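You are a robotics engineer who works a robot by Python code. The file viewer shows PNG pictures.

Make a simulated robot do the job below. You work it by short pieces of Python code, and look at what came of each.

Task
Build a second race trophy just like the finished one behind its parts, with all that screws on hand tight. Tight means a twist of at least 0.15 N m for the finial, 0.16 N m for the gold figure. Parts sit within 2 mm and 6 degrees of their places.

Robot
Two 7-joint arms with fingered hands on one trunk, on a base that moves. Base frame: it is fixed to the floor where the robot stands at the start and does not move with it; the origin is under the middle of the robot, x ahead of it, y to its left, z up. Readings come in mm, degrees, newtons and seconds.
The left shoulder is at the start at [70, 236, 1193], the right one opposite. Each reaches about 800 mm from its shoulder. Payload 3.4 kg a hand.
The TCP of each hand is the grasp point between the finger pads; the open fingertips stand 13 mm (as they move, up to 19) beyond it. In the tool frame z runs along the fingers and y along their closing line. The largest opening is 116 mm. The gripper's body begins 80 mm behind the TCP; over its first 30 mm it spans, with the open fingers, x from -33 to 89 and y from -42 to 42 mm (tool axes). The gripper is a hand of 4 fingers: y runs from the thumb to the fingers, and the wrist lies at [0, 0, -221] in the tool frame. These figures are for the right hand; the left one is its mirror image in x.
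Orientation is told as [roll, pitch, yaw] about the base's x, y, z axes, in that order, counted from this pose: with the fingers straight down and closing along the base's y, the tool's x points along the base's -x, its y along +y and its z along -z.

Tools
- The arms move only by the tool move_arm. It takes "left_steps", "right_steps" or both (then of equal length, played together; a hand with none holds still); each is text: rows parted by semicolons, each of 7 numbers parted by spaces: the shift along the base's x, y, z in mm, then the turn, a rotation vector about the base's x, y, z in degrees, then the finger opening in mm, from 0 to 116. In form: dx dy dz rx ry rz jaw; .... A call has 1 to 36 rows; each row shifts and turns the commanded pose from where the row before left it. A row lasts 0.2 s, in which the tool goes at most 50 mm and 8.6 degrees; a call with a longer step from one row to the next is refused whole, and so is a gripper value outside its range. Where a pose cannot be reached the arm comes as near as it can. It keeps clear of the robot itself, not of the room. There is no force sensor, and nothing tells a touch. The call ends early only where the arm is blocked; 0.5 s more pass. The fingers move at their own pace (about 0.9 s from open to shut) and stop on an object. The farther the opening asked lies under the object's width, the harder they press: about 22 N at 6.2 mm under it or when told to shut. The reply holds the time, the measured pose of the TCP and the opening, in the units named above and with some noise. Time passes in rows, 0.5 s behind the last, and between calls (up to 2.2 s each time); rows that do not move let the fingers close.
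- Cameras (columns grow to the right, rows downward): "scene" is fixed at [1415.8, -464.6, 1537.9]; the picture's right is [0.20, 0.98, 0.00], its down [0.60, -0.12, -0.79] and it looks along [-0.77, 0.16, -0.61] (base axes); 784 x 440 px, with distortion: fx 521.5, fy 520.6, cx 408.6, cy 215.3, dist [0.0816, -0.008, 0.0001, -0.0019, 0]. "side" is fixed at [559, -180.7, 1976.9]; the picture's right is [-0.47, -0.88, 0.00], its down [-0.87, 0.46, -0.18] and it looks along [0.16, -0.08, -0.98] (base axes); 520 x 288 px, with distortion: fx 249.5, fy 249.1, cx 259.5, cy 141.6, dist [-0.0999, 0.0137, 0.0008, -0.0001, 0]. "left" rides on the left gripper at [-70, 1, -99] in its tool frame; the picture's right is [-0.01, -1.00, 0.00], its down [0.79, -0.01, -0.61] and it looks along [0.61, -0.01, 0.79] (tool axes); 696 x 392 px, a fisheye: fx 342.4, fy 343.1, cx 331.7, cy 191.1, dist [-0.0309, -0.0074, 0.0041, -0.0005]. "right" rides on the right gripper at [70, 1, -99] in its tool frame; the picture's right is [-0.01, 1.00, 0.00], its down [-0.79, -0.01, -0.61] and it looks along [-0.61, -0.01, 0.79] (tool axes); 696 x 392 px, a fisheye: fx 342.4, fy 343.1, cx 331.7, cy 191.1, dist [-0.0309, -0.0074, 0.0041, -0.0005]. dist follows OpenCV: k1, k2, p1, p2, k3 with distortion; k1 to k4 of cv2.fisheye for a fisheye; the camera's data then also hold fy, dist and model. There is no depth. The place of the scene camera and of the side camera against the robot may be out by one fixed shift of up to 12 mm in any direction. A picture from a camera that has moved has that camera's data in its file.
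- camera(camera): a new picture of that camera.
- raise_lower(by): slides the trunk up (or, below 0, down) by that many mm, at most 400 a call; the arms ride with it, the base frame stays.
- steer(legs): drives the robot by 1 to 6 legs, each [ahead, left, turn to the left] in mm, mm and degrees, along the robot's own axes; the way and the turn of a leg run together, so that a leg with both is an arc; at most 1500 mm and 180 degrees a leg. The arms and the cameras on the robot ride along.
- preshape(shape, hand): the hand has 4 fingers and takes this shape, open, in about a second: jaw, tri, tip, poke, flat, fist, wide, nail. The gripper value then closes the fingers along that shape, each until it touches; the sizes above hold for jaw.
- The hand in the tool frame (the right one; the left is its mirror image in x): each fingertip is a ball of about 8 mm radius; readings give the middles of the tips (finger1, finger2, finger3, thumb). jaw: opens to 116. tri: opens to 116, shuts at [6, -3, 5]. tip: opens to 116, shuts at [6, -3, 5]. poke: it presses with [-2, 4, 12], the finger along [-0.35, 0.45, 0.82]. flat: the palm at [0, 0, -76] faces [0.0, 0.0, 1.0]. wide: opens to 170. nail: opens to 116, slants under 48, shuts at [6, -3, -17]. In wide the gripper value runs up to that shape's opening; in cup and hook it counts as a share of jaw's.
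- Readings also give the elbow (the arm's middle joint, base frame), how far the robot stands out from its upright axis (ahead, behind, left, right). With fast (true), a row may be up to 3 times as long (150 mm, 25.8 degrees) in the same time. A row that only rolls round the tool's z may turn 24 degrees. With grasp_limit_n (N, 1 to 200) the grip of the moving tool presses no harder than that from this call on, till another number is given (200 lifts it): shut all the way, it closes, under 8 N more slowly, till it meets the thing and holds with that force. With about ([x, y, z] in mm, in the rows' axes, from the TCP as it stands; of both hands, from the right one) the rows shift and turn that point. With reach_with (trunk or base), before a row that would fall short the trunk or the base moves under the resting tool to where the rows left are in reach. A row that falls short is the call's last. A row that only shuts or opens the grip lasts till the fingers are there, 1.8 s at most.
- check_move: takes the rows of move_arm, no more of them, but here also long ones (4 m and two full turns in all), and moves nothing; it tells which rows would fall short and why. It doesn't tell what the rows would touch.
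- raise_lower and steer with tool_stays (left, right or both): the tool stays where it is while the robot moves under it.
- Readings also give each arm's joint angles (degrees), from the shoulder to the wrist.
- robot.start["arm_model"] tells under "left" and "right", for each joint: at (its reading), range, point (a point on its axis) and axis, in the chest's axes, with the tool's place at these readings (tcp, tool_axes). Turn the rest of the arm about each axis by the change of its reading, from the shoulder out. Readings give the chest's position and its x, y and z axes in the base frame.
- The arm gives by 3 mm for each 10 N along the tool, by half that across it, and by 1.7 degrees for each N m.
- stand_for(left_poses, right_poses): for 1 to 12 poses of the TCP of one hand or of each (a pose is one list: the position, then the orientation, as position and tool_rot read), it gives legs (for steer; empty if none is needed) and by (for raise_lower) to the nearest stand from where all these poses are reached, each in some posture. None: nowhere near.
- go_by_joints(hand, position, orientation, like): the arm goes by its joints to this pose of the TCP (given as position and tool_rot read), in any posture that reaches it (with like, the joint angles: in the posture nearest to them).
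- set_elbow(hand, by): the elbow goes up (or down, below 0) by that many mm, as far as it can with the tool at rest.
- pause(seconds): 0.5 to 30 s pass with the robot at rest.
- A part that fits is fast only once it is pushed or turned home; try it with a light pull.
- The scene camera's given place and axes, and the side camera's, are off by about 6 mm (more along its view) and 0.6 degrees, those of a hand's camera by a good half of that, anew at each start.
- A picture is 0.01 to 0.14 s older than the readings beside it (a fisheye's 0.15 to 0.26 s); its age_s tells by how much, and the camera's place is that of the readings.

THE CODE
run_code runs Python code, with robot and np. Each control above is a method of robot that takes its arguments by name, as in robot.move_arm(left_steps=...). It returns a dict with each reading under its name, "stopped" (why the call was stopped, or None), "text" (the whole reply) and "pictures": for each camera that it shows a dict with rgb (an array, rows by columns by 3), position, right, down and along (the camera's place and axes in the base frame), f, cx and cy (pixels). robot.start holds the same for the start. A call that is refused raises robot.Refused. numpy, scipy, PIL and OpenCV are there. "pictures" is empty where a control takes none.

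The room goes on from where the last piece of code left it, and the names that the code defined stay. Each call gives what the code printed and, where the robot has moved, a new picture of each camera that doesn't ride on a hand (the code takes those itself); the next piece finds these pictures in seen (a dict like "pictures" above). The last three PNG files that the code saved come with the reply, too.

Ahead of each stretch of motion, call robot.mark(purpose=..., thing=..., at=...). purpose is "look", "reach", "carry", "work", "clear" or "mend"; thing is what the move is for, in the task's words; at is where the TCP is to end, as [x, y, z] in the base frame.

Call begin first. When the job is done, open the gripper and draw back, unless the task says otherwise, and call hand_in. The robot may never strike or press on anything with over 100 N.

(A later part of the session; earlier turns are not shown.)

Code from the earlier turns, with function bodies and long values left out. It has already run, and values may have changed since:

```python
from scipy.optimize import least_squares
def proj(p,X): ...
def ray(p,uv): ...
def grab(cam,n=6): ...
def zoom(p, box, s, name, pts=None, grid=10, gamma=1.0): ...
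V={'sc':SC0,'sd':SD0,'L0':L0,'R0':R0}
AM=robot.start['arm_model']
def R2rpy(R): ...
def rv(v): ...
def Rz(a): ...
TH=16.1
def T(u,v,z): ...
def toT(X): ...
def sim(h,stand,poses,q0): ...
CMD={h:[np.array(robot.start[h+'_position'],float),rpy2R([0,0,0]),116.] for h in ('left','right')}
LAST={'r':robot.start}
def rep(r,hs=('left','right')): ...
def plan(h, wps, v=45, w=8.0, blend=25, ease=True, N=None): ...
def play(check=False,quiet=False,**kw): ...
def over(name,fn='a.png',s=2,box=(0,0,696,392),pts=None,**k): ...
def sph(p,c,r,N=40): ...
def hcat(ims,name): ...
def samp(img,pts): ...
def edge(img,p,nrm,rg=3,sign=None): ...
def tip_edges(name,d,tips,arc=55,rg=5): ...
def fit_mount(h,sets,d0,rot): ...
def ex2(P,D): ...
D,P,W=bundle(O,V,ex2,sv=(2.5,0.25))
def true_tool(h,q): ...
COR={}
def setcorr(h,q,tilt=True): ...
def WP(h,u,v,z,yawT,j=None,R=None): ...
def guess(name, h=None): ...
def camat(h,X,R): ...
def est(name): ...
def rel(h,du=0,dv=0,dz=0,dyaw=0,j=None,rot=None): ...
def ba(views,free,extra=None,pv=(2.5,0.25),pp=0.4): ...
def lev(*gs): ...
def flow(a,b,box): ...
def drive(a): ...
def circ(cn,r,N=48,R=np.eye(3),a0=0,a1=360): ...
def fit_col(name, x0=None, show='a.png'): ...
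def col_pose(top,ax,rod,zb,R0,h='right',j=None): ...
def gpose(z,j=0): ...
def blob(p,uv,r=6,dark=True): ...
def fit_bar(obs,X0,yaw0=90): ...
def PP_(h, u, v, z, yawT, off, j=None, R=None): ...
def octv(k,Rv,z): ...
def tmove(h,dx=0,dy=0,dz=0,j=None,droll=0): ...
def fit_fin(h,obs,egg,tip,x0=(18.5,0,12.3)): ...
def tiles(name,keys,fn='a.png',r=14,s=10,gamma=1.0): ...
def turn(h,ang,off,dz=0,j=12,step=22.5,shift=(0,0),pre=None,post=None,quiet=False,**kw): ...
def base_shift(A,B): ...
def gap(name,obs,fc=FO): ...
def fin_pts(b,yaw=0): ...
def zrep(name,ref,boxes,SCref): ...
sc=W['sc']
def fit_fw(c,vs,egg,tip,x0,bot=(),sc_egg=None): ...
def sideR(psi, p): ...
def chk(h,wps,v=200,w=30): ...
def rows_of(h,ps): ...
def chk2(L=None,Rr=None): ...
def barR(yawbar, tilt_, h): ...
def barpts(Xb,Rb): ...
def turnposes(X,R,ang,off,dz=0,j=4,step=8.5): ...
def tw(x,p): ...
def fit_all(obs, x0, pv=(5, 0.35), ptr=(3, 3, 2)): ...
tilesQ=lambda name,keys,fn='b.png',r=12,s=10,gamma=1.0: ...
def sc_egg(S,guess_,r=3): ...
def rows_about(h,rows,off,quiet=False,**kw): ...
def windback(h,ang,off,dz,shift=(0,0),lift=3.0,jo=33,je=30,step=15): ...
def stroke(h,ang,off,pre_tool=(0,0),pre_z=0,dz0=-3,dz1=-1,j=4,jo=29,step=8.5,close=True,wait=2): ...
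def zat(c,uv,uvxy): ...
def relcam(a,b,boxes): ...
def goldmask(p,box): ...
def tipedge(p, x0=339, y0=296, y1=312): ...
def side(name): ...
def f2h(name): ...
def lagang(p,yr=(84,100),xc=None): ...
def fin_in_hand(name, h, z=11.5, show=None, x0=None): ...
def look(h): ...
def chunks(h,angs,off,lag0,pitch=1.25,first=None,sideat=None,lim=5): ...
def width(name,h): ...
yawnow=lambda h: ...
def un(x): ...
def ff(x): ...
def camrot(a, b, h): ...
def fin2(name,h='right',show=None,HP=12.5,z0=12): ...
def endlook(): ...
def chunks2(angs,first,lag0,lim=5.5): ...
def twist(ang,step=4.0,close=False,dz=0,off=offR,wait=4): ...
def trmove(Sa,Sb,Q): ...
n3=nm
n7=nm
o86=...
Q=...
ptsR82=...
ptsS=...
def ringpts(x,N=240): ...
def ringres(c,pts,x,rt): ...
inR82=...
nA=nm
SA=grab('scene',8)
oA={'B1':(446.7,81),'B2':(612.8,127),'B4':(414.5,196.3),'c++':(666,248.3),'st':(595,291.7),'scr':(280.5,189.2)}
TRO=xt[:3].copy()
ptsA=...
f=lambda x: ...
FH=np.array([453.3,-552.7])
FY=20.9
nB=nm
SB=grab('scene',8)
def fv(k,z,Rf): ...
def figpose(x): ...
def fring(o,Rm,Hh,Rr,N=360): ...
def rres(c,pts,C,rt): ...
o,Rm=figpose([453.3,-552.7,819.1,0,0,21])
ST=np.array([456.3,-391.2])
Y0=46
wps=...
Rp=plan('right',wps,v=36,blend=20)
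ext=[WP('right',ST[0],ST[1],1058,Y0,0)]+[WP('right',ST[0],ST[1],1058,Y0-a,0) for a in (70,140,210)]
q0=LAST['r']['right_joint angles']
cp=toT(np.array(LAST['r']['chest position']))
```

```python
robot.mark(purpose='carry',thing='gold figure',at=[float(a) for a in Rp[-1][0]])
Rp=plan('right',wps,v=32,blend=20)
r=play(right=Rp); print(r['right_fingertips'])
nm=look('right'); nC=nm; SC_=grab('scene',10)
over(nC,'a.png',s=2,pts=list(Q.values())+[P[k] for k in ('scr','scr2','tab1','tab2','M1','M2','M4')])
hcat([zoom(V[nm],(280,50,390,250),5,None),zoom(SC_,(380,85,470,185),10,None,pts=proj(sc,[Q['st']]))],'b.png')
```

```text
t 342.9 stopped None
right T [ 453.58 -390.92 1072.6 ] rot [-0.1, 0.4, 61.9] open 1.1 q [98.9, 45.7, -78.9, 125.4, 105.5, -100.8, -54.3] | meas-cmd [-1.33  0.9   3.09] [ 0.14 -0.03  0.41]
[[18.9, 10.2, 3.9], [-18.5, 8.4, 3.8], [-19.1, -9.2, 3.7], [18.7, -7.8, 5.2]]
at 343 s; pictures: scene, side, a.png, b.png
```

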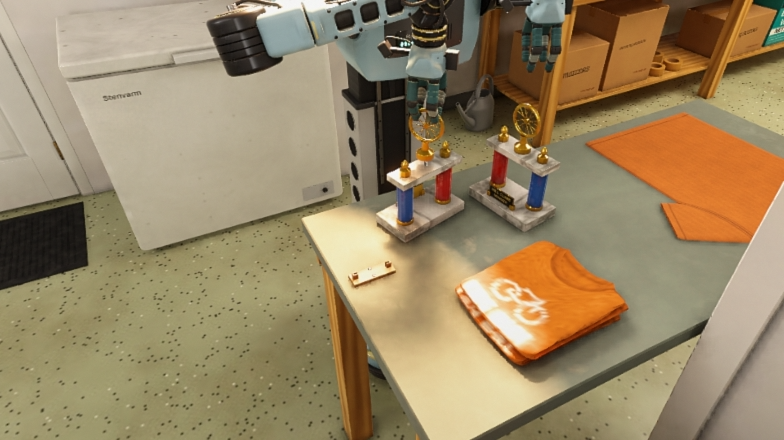

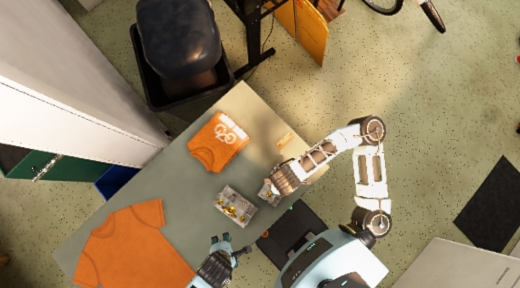

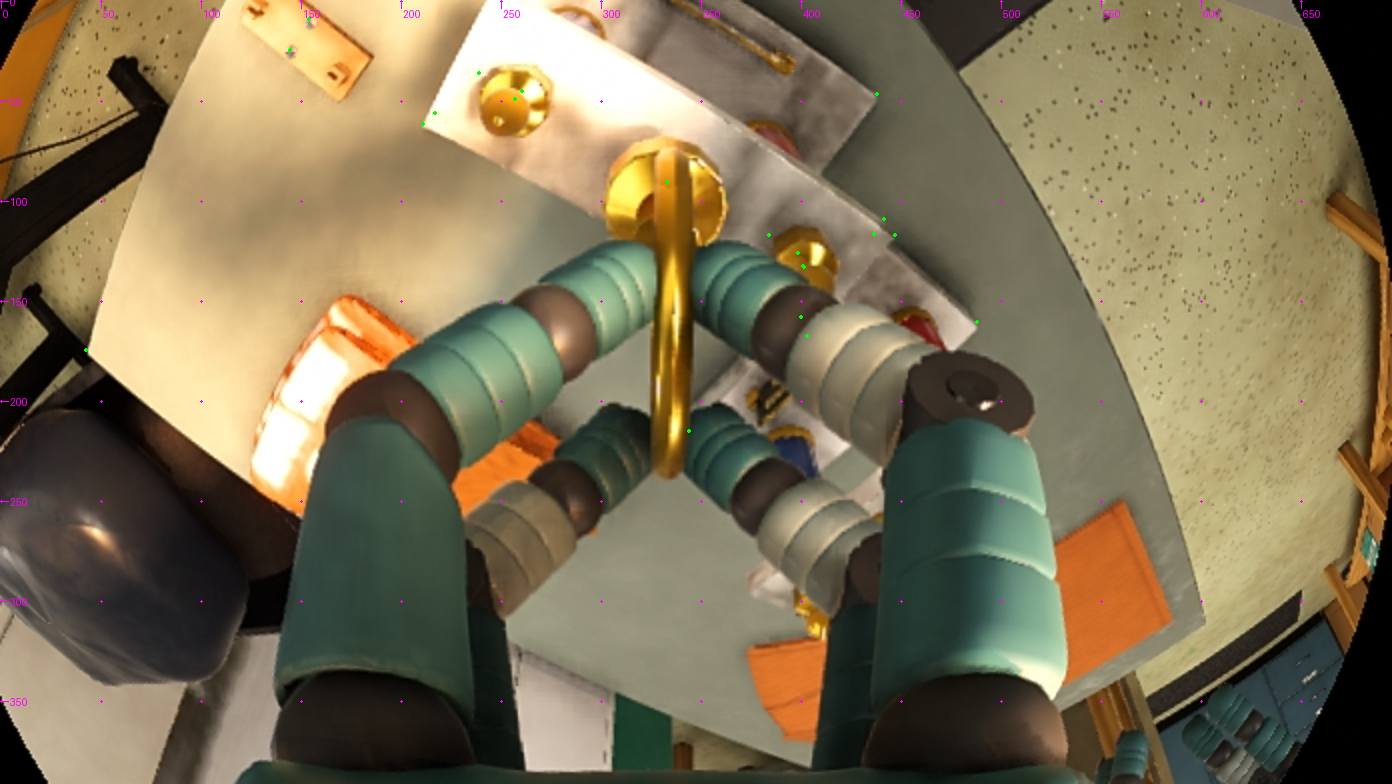

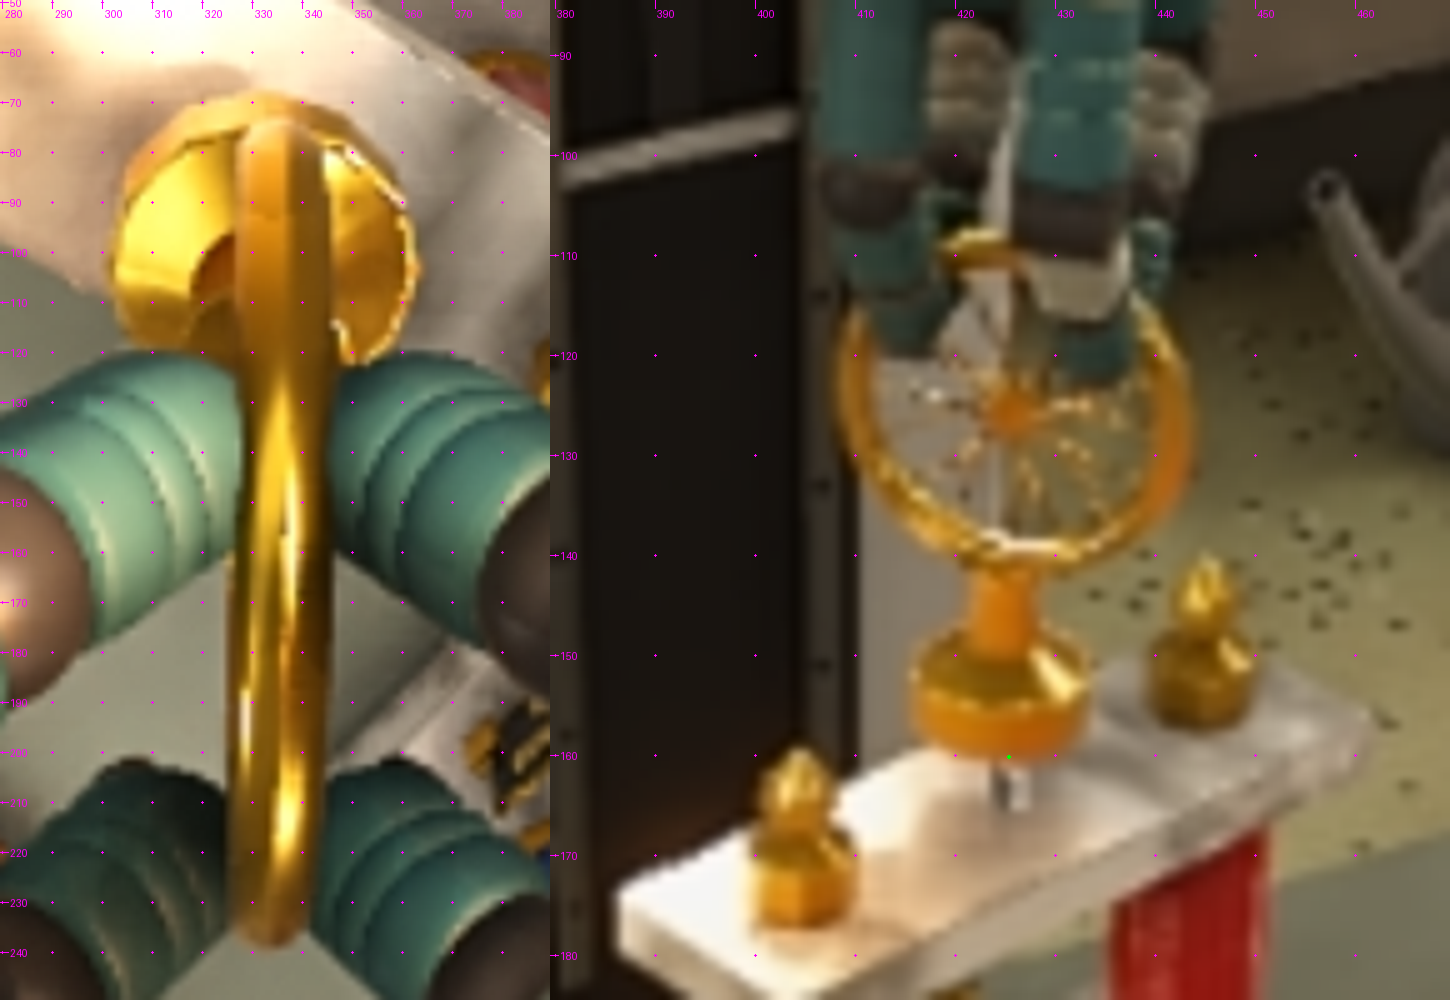

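```python
tilesQ(nC,['c--','c++','B2','M1','scr','scr2','tab2'],'a.png')
hcat([zoom(V[nC],(294,60,372,130),10,None,gamma=1.3),zoom(V[nC],(232,25,282,75),12,None,gamma=1.5)],'b.png')
zoom(SC_,(402,104,452,172),15,'c.png',grid=5)
```

```text
at 343 s; pictures: a.png, b.png, c.png
```

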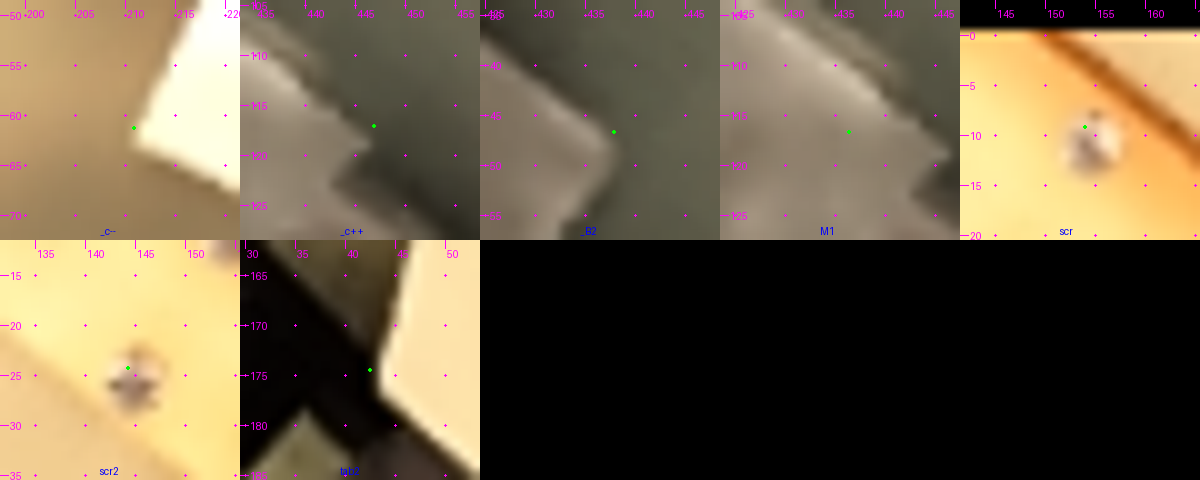

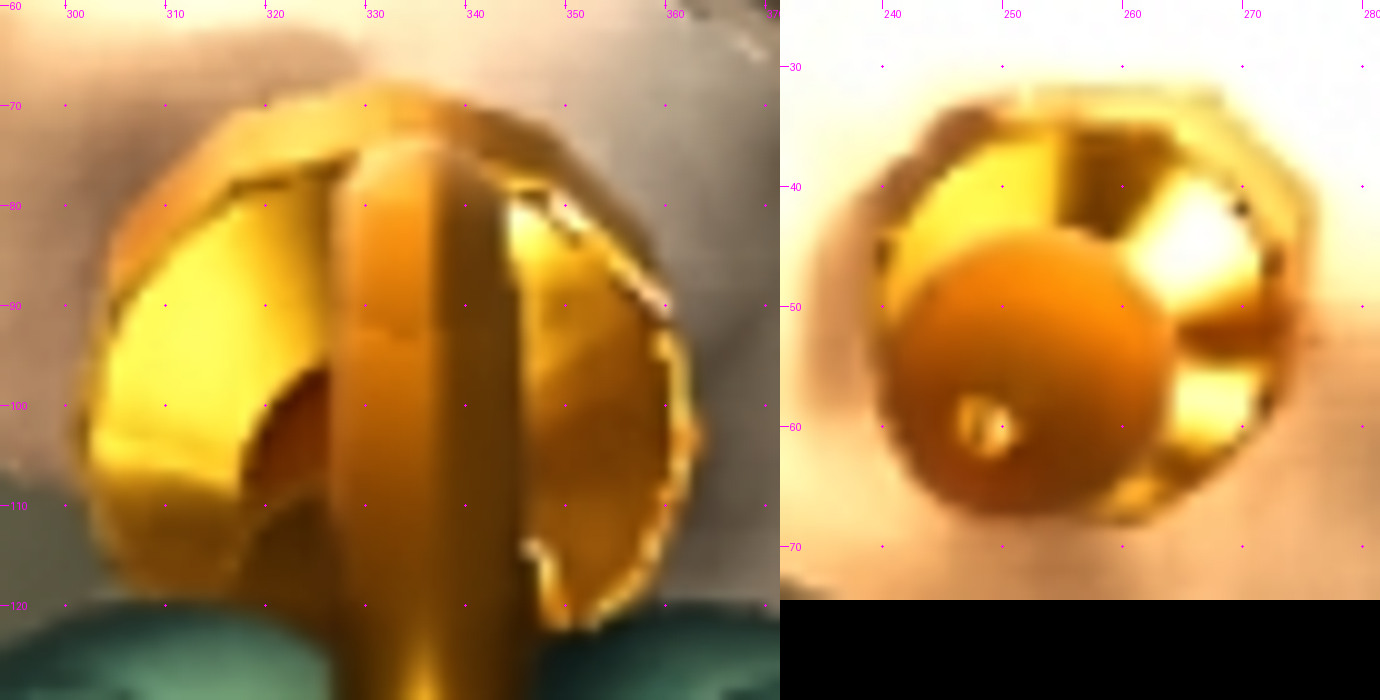

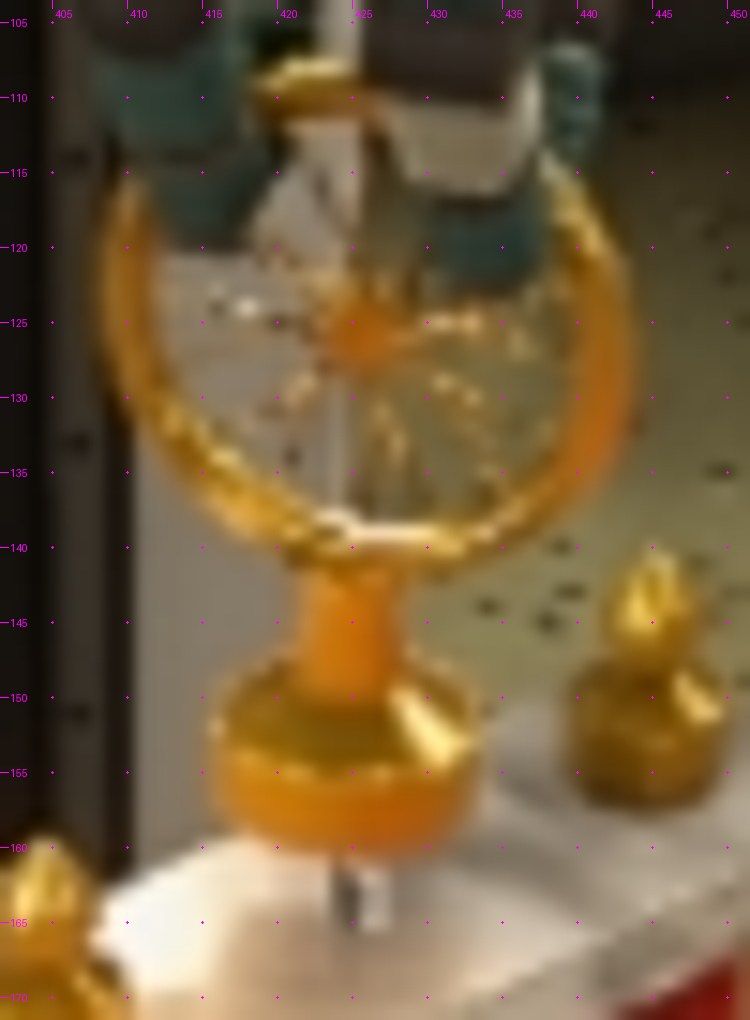

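```python
oC={'c--':(210.6,62.8),'c++':(446.7,119),'B2':(438.5,48.7),'scr':(154.5,10.8),'scr2':(144.8,25.5),'tab2':(43,177)}
xC,QC=fit_all({'sc':{'B1':(375.4,213.5),'B4':(405.3,234.5),'B3':(463.5,201),'c-+':(386.3,173.3),'c--':(403.8,184.7)},n7:o86,nA:oA,nC:oC},TRO,ptr=(1,1,0.5),pv=(6,0.3))
Q=QC; TRO=xC[:3].copy()
print('finial tip',proj(W[nC],Q['hN']+[0,0,34.8]),proj(W[nC],Q['rBt']+[0,0,24.1]))
print('stud in scene',proj(sc,Q['st']),proj(sc,Q['st']-[0,0,8]))
vA=[(30,0,(325,59)),(-30,0,(349.5,59)),(-60,0,(360.3,69.5)),(90,1,(310.5,85)),(-90,1,(364.5,86)),(-120,1,(361.3,97)),(-30,1,(350,63))]
def figres(c,x,dims,vs,rp):
    o,Rm=figpose(x); Rf,hf,Hh,Rr,rt=dims
    r=[(proj(c,o+Rm@fv(k,hf*t,Rf))[0]-uv)/0.5 for k,t,uv in vs]
    return np.r_[np.ravel(r),rres(c,rp,fring(o,Rm,Hh,Rr),rt)/0.2]
def footsil(c,x,dims,pts):
    o,Rm=figpose(x); Rf,hf=dims[:2]; pp=proj(c,[o+Rm@fv(k,z,Rf) for k in range(0,360,30) for z in (0,hf)])
    return np.array([pp[:,0].min()-pts[0],pp[:,0].max()-pts[1],pp[:,1].max()-pts[2]])
fS=(346.3,363.4,245.0)
f=lambda p:np.r_[figres(W[nA],[p[0],p[1],819.1,0,0,p[2]],p[3:],vA,ptsA),figres(W[n3],[p[0],p[1],819.1,0,0,p[2]],p[3:],[],ptsR82+inR82)*0.3,figres(sc,[p[0],p[1],819.1,0,0,p[2]],p[3:],[],ptsS)*0.25]
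s=least_squares(f,[453.3,-552.7,21,18,10,69.7,32.3,3.05],loss='soft_l1'); DIM=s.x[3:]; print('standing',s.x.round(2)); print('scene foot offset',footsil(sc,[s.x[0],s.x[1],819.1,0,0,s.x[2]],DIM,fS))
vC=[(0,0,(333,67.3)),(30,0,(317,71.5)),(60,0,(305.5,81.5)),(-30,0,(347.7,72)),(-60,0,(358.3,82.7)),(90,1,(301,102)),(-90,1,(363.5,103)),(30,1,(317,78.3)),(-30,1,(348,78.5)),(-120,1,(359,117.5))]
rC=[(335.5,73.2),(333,239.3),(326.5,90),(346,90),(326.3,110),(346.3,110),(324.8,180),(346,180),(324.8,200),(344.5,200)]
rSC=[(408,124),(443.8,127),(428,142),(423,107.4),(410.5,132),(439.5,137)]
def fitfig(c,vs,rp,rs=None,fs=None,x0=(456,-391,976,0,0,46)):
    f=lambda x:np.r_[figres(c,x,DIM,vs,rp),(figres(sc,x,DIM,[],rs)*0.3 if rs else []),(footsil(sc,x,DIM,fs)/0.3 if fs else [])]
    s=least_squares(f,x0,loss='soft_l1'); print('figure',s.x.round(2),'res',s.fun.round(1)); return s.x
xh=fitfig(W[nC],vC,rC); xb=fitfig(W[nC],vC,rC,rSC,(415.5,433.7,160.9))
X,R=true_tool('right',W[nC]); o,Rm=figpose(xb); print('foot in tool',R.T@(o-X),'axis',R.T@Rm[:,2],'stud',toT(Q['st']))
```

```text
trophy [ 456.67 -391.5   103.97] bar off [ 0.03  0.14 -0.93] rodA [ 443.98 -337.73  968.  ] rodB [ 469.14 -444.43  968.  ] stud [ 456.7  -391.35  967.3 ]
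sc {'B1': [0.1, -0.4], 'B4': [-0.3, 0.0], 'B3': [0.5, 0.2], 'c-+': [0.1, 0.1], 'c--': [-0.4, 0.1]}
R86 {'c--': [-0.1, 0.0], 'c-+': [-0.2, -0.1], 'b-+': [0.0, 0.1], 'c++': [-0.7, 0.0], 'c+-': [0.2, 0.1], 'st': [0.5, -0.0], 'scr': [0.4, -0.2], 'scr2': [-0.2, -0.0]}
R87 {'B1': [-0.0, 0.1], 'B2': [0.1, 0.2], 'B4': [0.2, -0.2], 'c++': [-0.1, -0.3], 'st': [-0.0, 0.2], 'scr': [-0.2, -0.0]}
R89 {'c--': [0.1, 0.1], 'c++': [0.3, -0.0], 'B2': [-0.2, -0.2], 'scr': [-0.1, 0.1], 'scr2': [-0.1, 0.5], 'tab2': [-0.1, -0.8]}
R86 d [ 0.38 -0.48 -0.19] TCP [ 485.04 -440.73  972.48] [ 0.25 -0.12 13.69]
R87 d [0.43 0.2  0.09] TCP [ 453.8  -556.08  949.1 ] [ 0.02  0.16 20.44]
R89 d [ 0.38  0.07 -0.46] TCP [ 456.46 -391.68 1072.13] [-0.03  0.31 45.88]
finial tip [[247.88  60.59]] [[248.53  61.2 ]]
stud in scene [[425.35 160.38]] [[425.27 163.75]]
standing [ 453.06 -552.76   20.74   17.83   11.48   70.79   31.97    3.11]
scene foot offset [ 0.05  0.11 -0.12]
figure [ 456.27 -393.04  976.92   -0.8    -0.53   43.58] res [-0.8  1.   0.5 -0.5  1.2 -0.2 -0.2  0.2 -0.7  0.1 -0.3  0.3 -1.7  1.5 -0.6 -2.2  1.5 -0.8 -3.  -0.2 -0.3 -0.4  2.4  1.   1.2 -0.2  0.8  0.7  0.2
  0. ]
figure [ 456.36 -392.98  976.56   -0.87   -0.49   43.58] res [-0.9  1.   0.5 -0.5  1.2 -0.3 -0.3  0.2 -0.9  0.1 -0.2  0.3 -1.9  1.4 -0.6 -2.2  1.4 -0.8 -3.1 -0.4  0.1  0.1  2.4  1.1  1.2 -0.1  0.8  0.8  0.2
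  0.1  1.2  1.   2.1 -0.2  2.2  0.8  1.5 -0.5  0.8]
foot in tool [ 0.48 -0.78 95.57] axis [ 0.    0.02 -1.  ] stud [ 456.7  -391.35  967.3 ]
at 343 s; pictures: none, as the robot has not moved
```

```python
setcorr('right',W[nC])
Rp=plan('right',[rel('right',0.35,1.5,-4),rel('right',0.35,1.5,-14.5)],v=3.2,blend=1)
robot.mark(purpose='carry',thing='gold figure',at=[float(a) for a in Rp[-1][0]])
r=play(right=Rp); print(r['right_fingertips'])
nm=look('right'); nD=nm; SD=grab('scene',10)
hcat([zoom(V[nm],(280,50,390,250),5,None),zoom(SD,(400,104,452,172),15,None,grid=5)],'b.png')
print('foot flow',flow(SC_,SD,(416,146,434,158)))
```

```text
true TCP [ 456.46 -391.68 1072.13] rot(T) [-0.03  0.31 45.88] cmd-true [-1.54 -0.14 -2.62] [-0.24  0.08 -0.49]
t 344.5 stopped None
right T [ 455.99 -388.7  1058.2 ] rot [-0.1, 0.4, 61.8] open 0.5 q [97.2, 45.6, -80.1, 126.1, 103.1, -99.4, -54.0] | meas-cmd [0.73 1.62 3.19] [ 0.14 -0.03  0.31]
[[19.6, 7.0, 2.8], [-18.4, 5.5, 3.4], [-19.0, -5.4, 3.1], [19.2, -4.8, 3.8]]
foot flow [0.77 0.59]
at 345 s; pictures: scene, side, b.png
```

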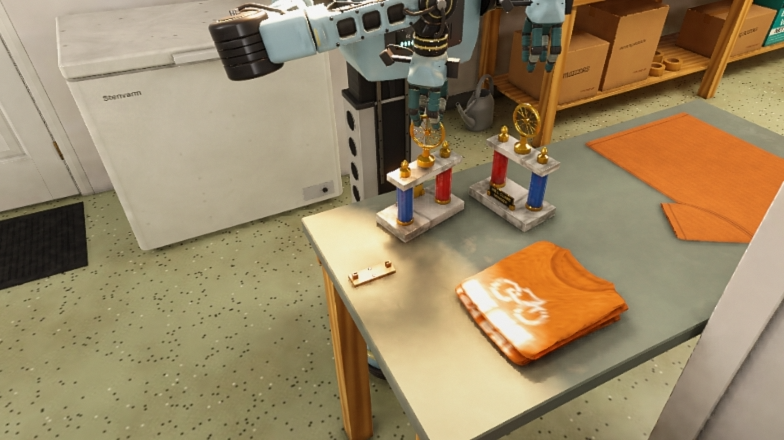

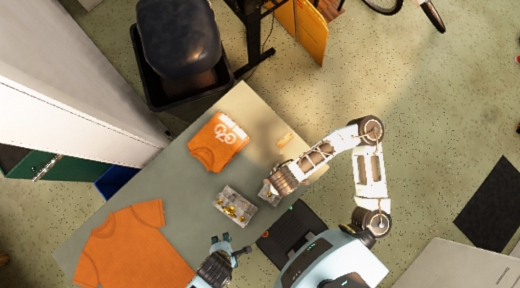

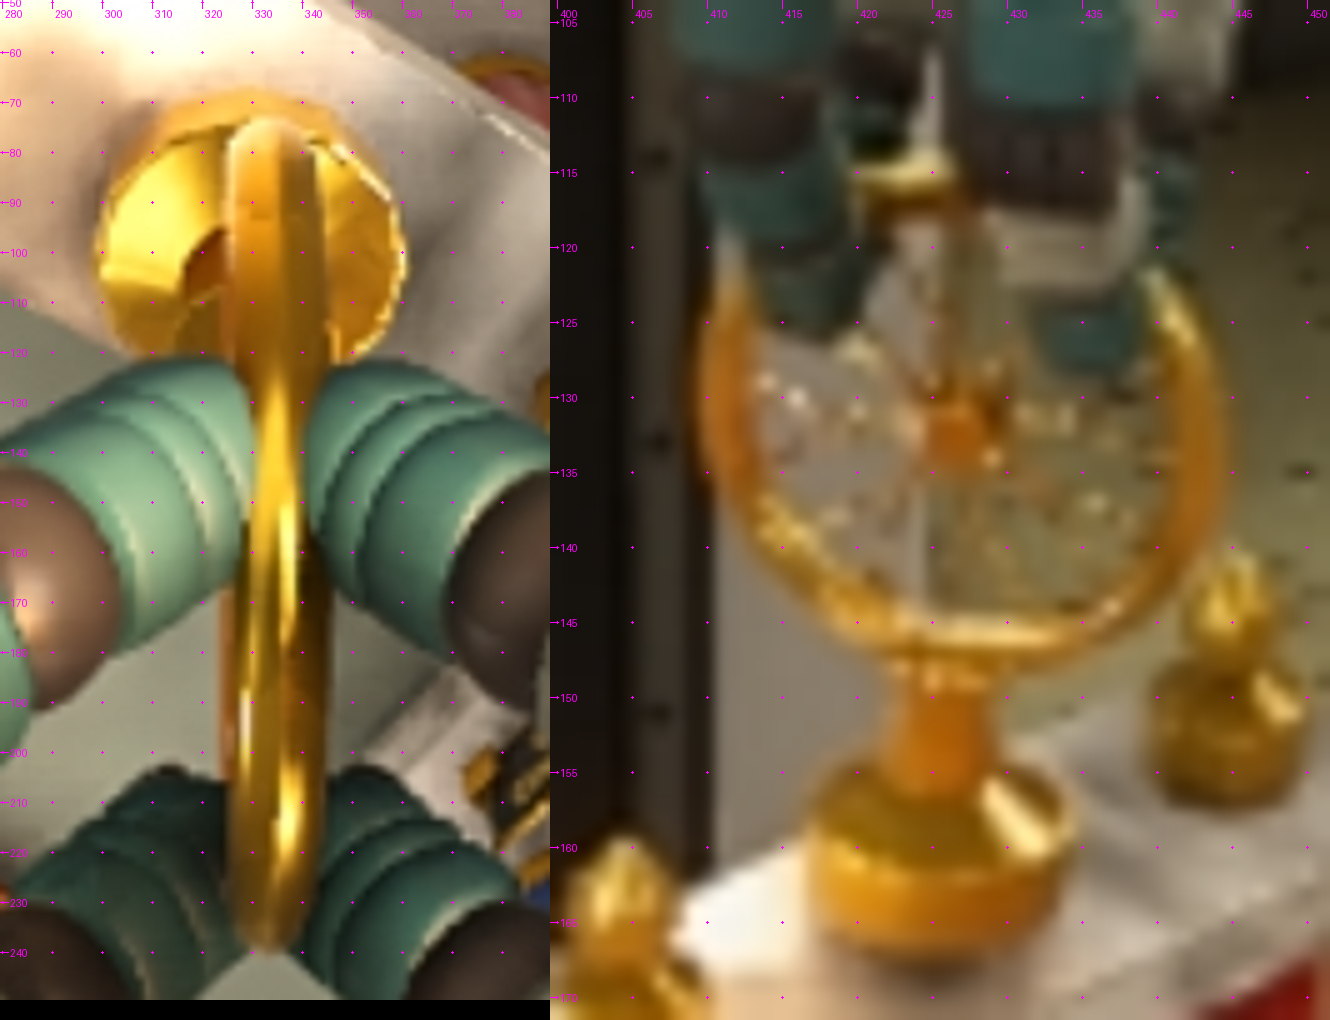

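```python
tilesQ(nD,['c--','c++','B2','scr','scr2','tab2'],'a.png')
zoom(V[nD],(292,60,370,130),10,'b.png',gamma=1.3)
def ftrack(a,b,box,d0):
    x0,y0,x1,y1=box; A=a['rgb'].astype(float); B=b['rgb'].astype(float)
    yy,xx=np.mgrid[y0:y1,x0:x1]; g=np.stack([xx,yy],-1).astype(float); t=samp(A,g); t=t-t.mean((0,1))
    def f(d):
        s=samp(B,g+d); return (s-s.mean((0,1))-t).ravel()
    return least_squares(f,np.array(d0,float),x_scale=1,loss='soft_l1',f_scale=10).x
print('foot',ftrack(SC_,SD,(417,143,433,158),(0.8,6)),'hub',ftrack(SC_,SD,(421,122,431,130),(0.8,6)), 'px/mm',proj(sc,Q['st'])-proj(sc,Q['st']+[0,0,10]))
```

```text
foot [0.63 6.32] hub [0.56 6.55] px/mm [[-0.11  4.26]]
at 345 s; pictures: a.png, b.png
```

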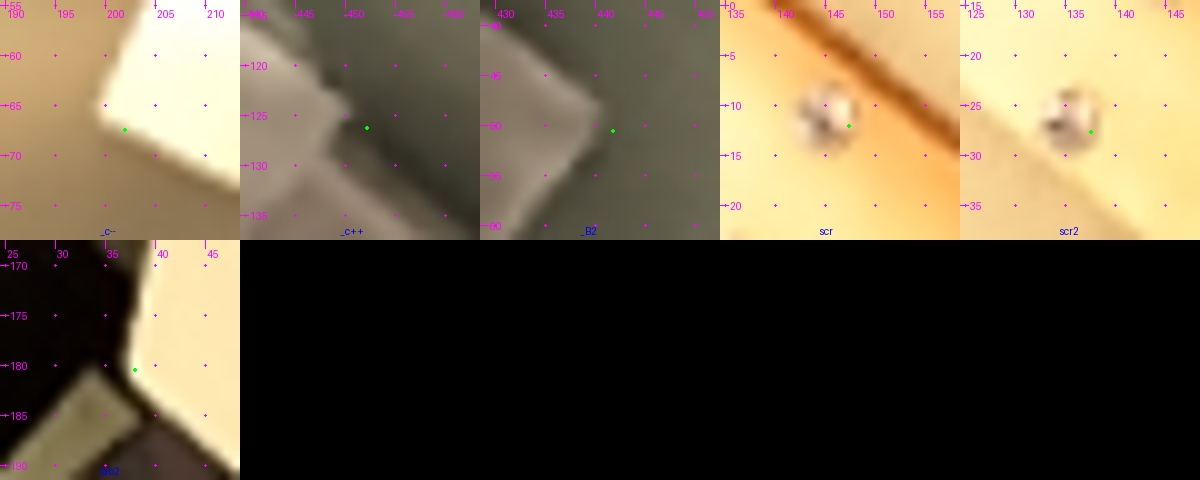

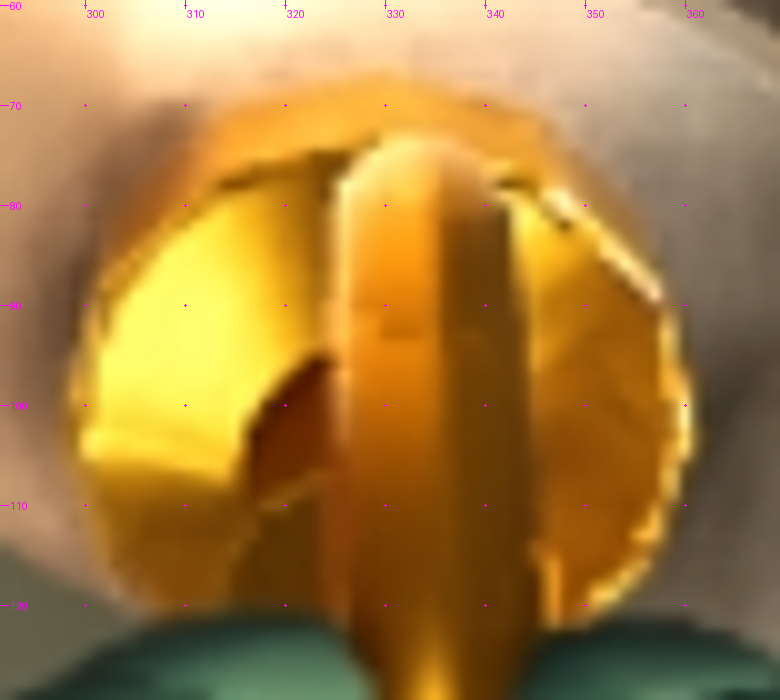

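```python
oD={'c--':(199,66.5),'c++':(450.7,124.7),'B2':(440.6,48.7),'scr':(145,11.3),'scr2':(135.5,26.5),'tab2':(37,181.3)}
xD,QD=fit_all({'sc':{'B1':(375.4,213.5),'B4':(405.3,234.5),'B3':(463.5,201),'c-+':(386.3,173.3),'c--':(403.8,184.7)},n7:o86,nC:oC,nD:oD},TRO,ptr=(1,1,0.5),pv=(6,0.3))
vD=[(0,0,(330.3,66.8)),(30,0,(314.3,71)),(-30,0,(345,71.3)),(90,1,(298.3,101)),(-90,1,(361,102.5)),(30,1,(314,77.8)),(-30,1,(345.5,78)),(-120,1,(356.5,117))]
rD=[(333.7,72.7),(333,240),(324.7,90),(344.3,90),(323.6,180),(346,180),(324,200),(344.5,200)]
xd=fitfig(W[nD],vD,rD,[(409.3,130),(444.6,133),(428.5,148.5),(424,113.7)],(416.3,434.4,167.3),x0=(456,-391,962,0,0,44))
X,R=true_tool('right',W[nD]); print(toT(X),R2rpy(Rz(-TH)@R),'stud',toT(QD['st']))
```

```text
trophy [ 456.79 -391.31  103.85] bar off [ 0.31  0.16 -0.88] rodA [ 444.21 -337.52  968.  ] rodB [ 469.14 -444.27  968.  ] stud [ 457.1  -391.16  967.3 ]
sc {'B1': [0.2, -0.5], 'B4': [-0.3, -0.0], 'B3': [0.6, 0.2], 'c-+': [0.3, 0.2], 'c--': [-0.2, 0.2]}
R86 {'c--': [-0.1, 0.1], 'c-+': [-0.2, -0.0], 'b-+': [0.0, 0.1], 'c++': [-0.7, -0.0], 'c+-': [0.2, 0.1], 'st': [0.5, -0.0], 'scr': [0.4, -0.2], 'scr2': [-0.2, -0.0]}
R89 {'c--': [0.0, 0.0], 'c++': [0.2, -0.0], 'B2': [-0.2, -0.1], 'scr': [-0.0, 0.1], 'scr2': [-0.0, 0.4], 'tab2': [-0.1, -0.5]}
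R90 {'c--': [-0.1, -0.1], 'c++': [0.1, -0.0], 'B2': [-0.0, 0.0], 'scr': [0.1, 0.0], 'scr2': [-0.1, 0.6], 'tab2': [-0.1, -0.4]}
R86 d [0.36 0.27 0.04] TCP [ 485.36 -440.58  972.47] [ 0.26 -0.09 13.61]
R89 d [0.63 0.58 0.17] TCP [ 457.   -391.28 1072.15] [-0.02  0.42 45.82]
R90 d [ 0.23  1.75 -1.03] TCP [ 457.14 -388.26 1056.75] [ 0.12  0.2  45.71]
figure [ 457.52 -390.86  962.31   -1.36   -0.98   43.68] res [-1.   0.6  0.3 -0.5 -0.1 -0.1  0.   2.  -1.2  0.8  0.1 -2.1  1.5 -1.4 -2.3 -0.7 -0.3 -0.1  1.8  0.3  0.7  0.8 -0.2 -0.2  1.3  0.2  3.   0.8  2.6
  0.5 -0.5]
[ 457.14 -388.26 1056.75] [ 0.12  0.2  45.71] stud [ 457.1  -391.16  967.3 ]
at 345 s; pictures: none, as the robot has not moved
```

```python
def roll(h,rows,**kw):
    # rows: (du,dv,dz,turn CCW from above about the tool's own axis,jaw)
    X,R,_=CMD[h]; az=-R[:,2]; out=[]
    for du,dv,dz,a,j in rows: out.append(list(T(du,dv,dz))+list(az*a)+[j])
    r=robot.move_arm(**{h+'_steps':';'.join(' '.join(f'{a:.4f}' for a in row) for row in out)},**kw)
    tot=np.sum(rows,0); CMD[h]=[X+T(*tot[:3]),rv(az*tot[3])@R,rows[-1][4]]; rep(r,[h]); print(r[h+'_fingertips']); return r
robot.mark(purpose='work',thing='gold figure',at=[float(a) for a in CMD['right'][0]+T(0,-2.6,-2.8)])
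rows=[(0,-1.3,-1.0,0,0),(0,-1.3,-1.2,-4,0),(0,0,-0.3,-8,0)]+[(0,0,-0.03,-13.5,0)]*14+[(0,0,0,-7,0)]
print(np.sum(rows,0))
r=roll('right',rows)
nm=look('right'); nE=nm; SE1=grab('scene',10)
hcat([zoom(V[nm],(280,50,390,250),5,None),zoom(SE1,(400,104,452,172),15,None,grid=5)],'b.png')
print('foot',ftrack(SD,SE1,(417,152,433,166),(0,0.3)),yawnow('right'))
```

```text
[   0.     -2.6    -2.92 -208.      0.  ]
t 348.6 stopped None
right T [ 456.32 -390.46 1055.3 ] rot [0.1, -0.9, -146.2] open 0.2 q [111.1, 46.3, -94.8, 125.8, 108.5, -90.6, 151.0] | meas-cmd [1.05 2.46 3.21] [-0.04  0.56  0.31]
[[19.6, 7.0, 2.8], [-18.4, 5.5, 3.4], [-19.0, -5.4, 3.1], [19.4, -6.5, 4.0]]
foot [-0.11  0.76] -162.6141114297274
at 349 s; pictures: scene, side, b.png
```

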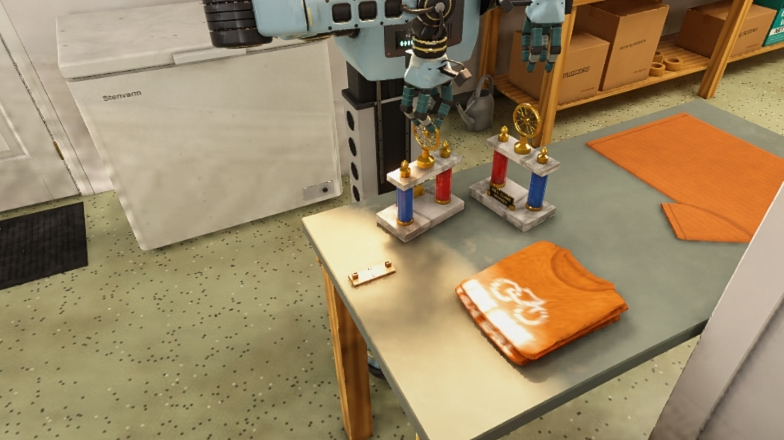

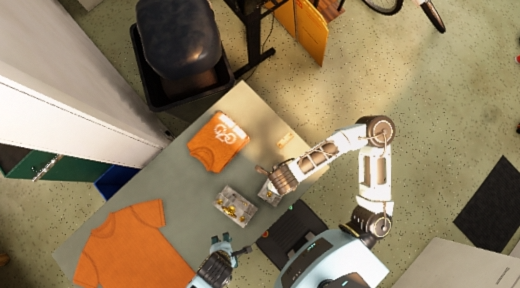

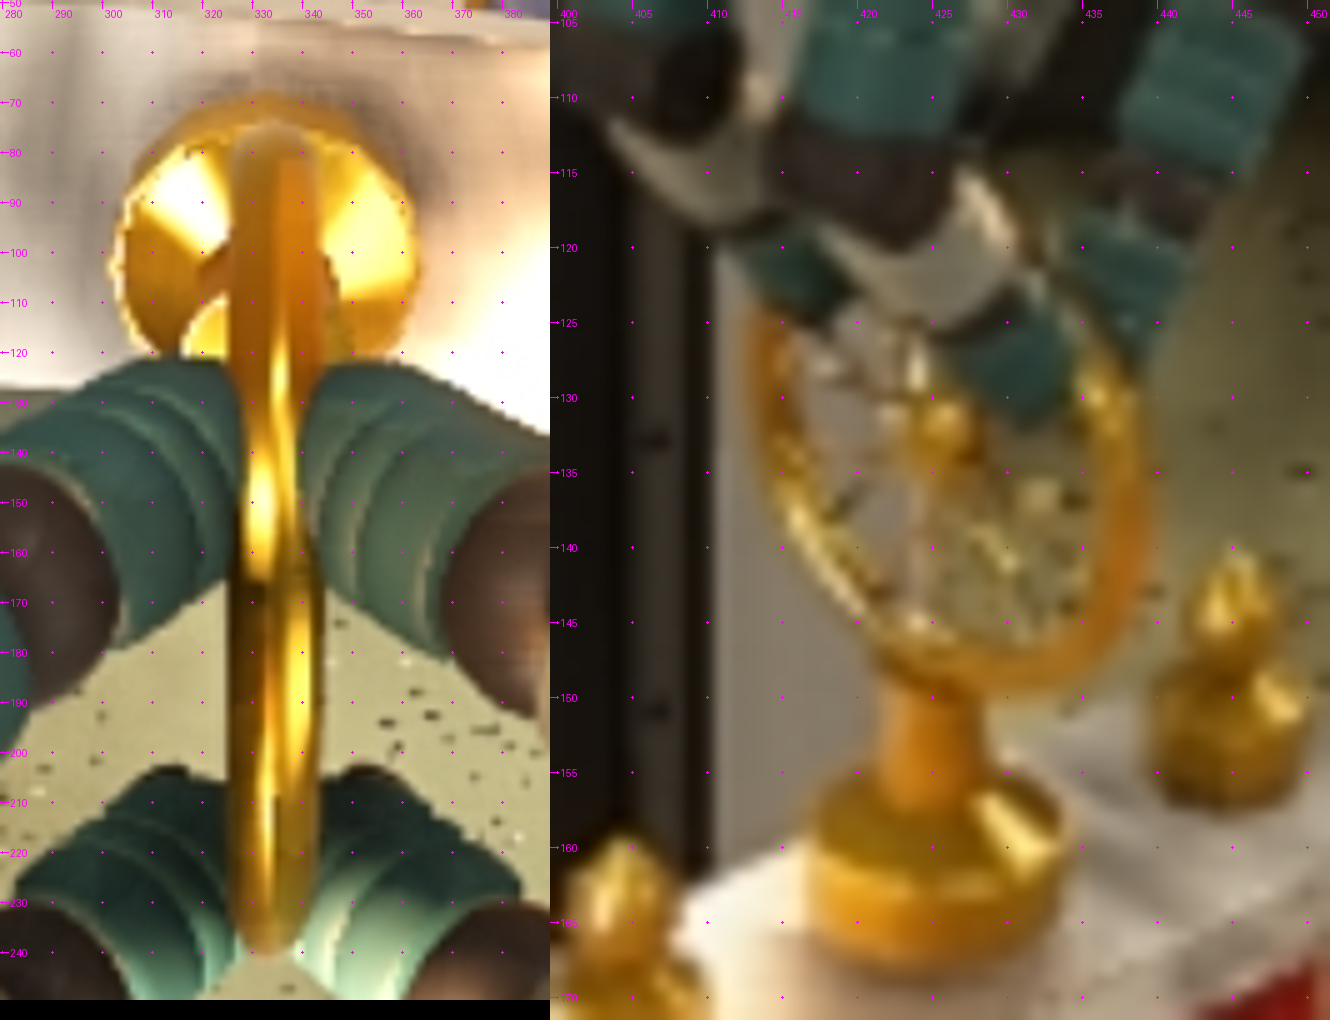

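```python
def back180(dz=0,du=0,dv=0):
    a=[12,24,24,24,24,24,24,16,8]
    rows=[(0,0,0,0,70)]+[(du/9,dv/9,dz/9,x,70) for x in a]
    return rows
r=roll('right',back180())
nm=look('right'); nF=nm; SF=grab('scene',10)
hcat([zoom(V[nm],(230,40,440,260),4,None),zoom(SF,(400,104,452,172),13,None,grid=5)],'b.png')
print('foot',ftrack(SD,SF,(417,152,433,166),(0,0.3)),yawnow('right'))
```

```text
t 352.1 stopped None
right T [ 456.41 -390.49 1054.8 ] rot [-0.1, 0.2, 34.1] open 70.5 q [98.5, 46.6, -82.3, 126.6, 103.0, -97.7, -26.9] | meas-cmd [1.15 2.43 2.71] [ 0.35 -0.02  0.61]
[[18.8, 43.1, 4.6], [-19.2, 42.9, 4.5], [-19.1, -42.6, 5.2], [19.3, -43.3, 5.0]]
foot [-0.08  0.77] 17.385888570272684
at 352 s; pictures: scene, side, b.png
```

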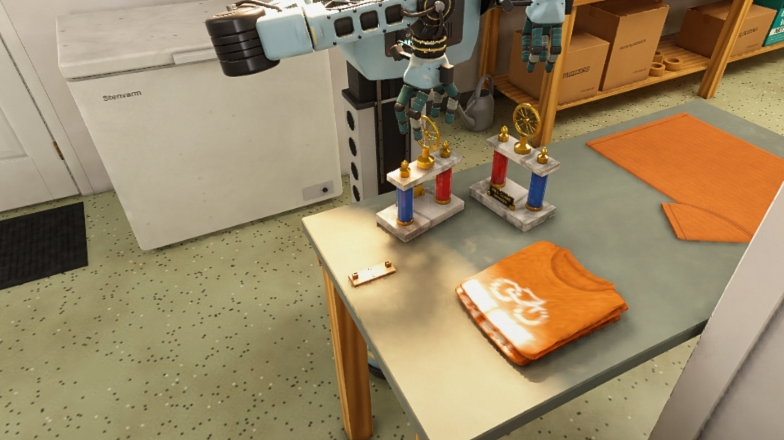

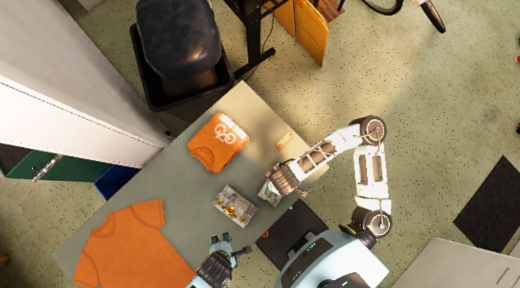

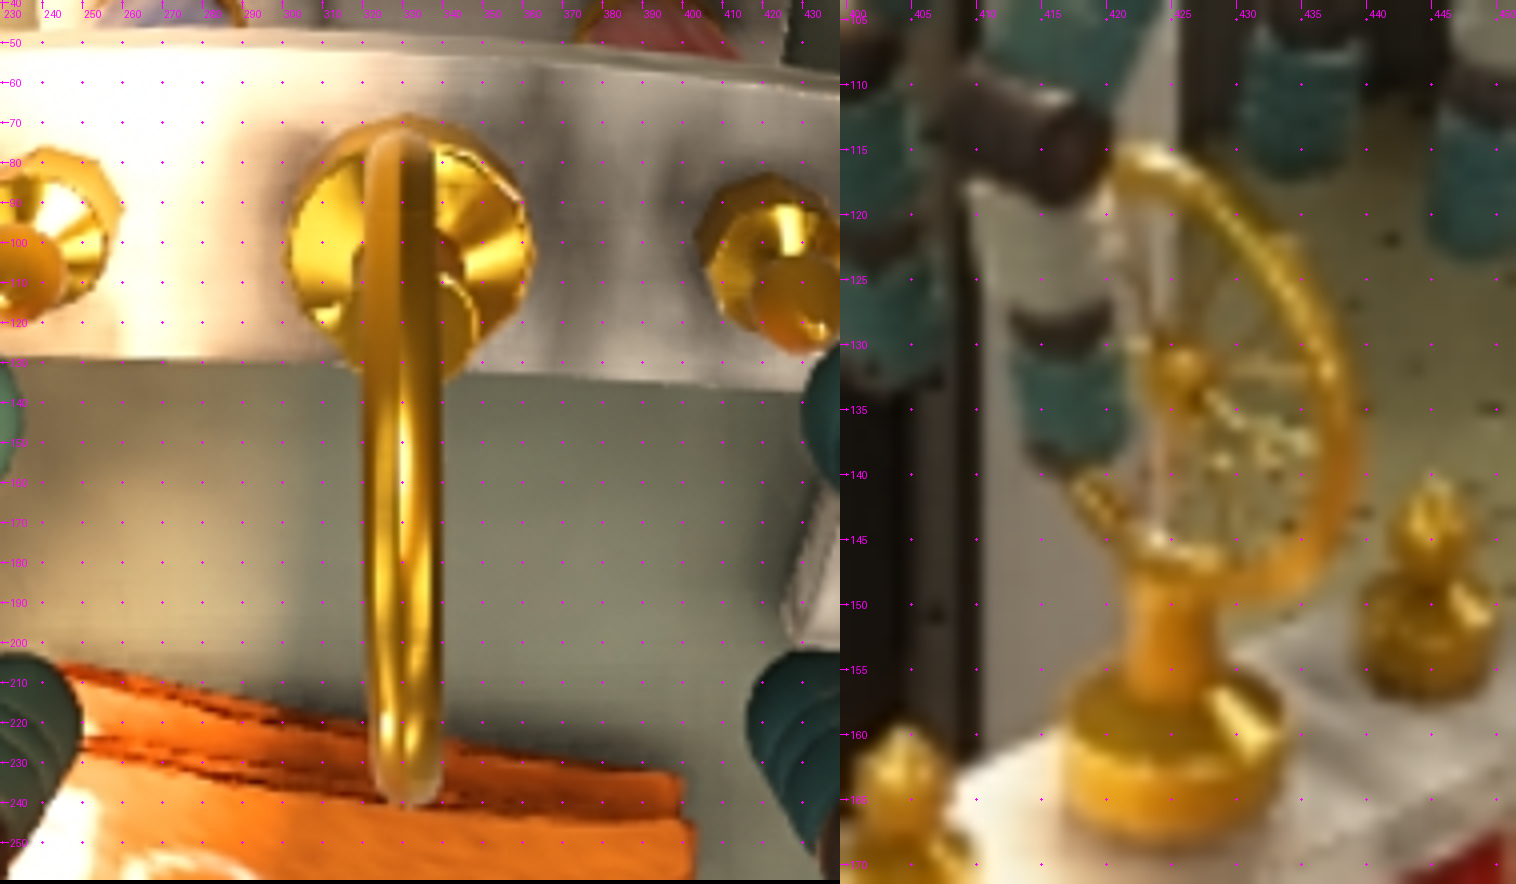

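```python
def fwd(angs,dz,du=0,dv=0,close=True):
    rows=([(0,0,0,0,0),(0,0,0,0,0)] if close else [])
    N=len(angs); return rows+[(du/N,dv/N,dz/N,-a,0) for a in angs]
A180=[8,16,22,22,22,22,22,22,16,8]
def wlag(r):
    t=np.array(r['right_fingertips']); return np.degrees(((t[0,1]+t[3,1])-(t[1,1]+t[2,1]))/2/38)
FS=[SE1]
def figlook(show='b.png'):
    nm=look('right'); FS.append(grab('scene',10))
    b=(flow(SD,FS[-1],(398,228,416,244))+flow(SD,FS[-1],(452,192,468,212)))/2
    print('foot',ftrack(SD,FS[-1],(417,152,433,166),(0,0.8)).round(2),'base',b.round(2),'yaw',round(yawnow('right'),1),'lag by tips',round(wlag(LAST['r']),1))
    hcat([zoom(V[nm],(260,40,410,260),4,None),zoom(FS[-1],(400,104,452,172),13,None,grid=5)],show); return nm
r=roll('right',[(0,-0.7,0,0,40)]+fwd(A180,-0.6))
nG=figlook()
```

```text
t 357.0 stopped None
right T [ 455.9  -391.17 1052.1 ] rot [0.4, -1.0, -146.1] open 7.0 q [110.8, 46.3, -94.5, 125.9, 108.4, -91.1, 151.1] | meas-cmd [0.64 2.45 0.61] [-0.34  0.48  0.41]
[[19.0, 7.9, 3.3], [-19.4, 6.9, 3.3], [-18.4, -11.3, 2.8], [19.1, -9.4, 2.9]]
foot [0.03 1.16] base [0.03 0.02] yaw -162.6 lag by tips 2.2
at 357 s; pictures: scene, side, b.png
```

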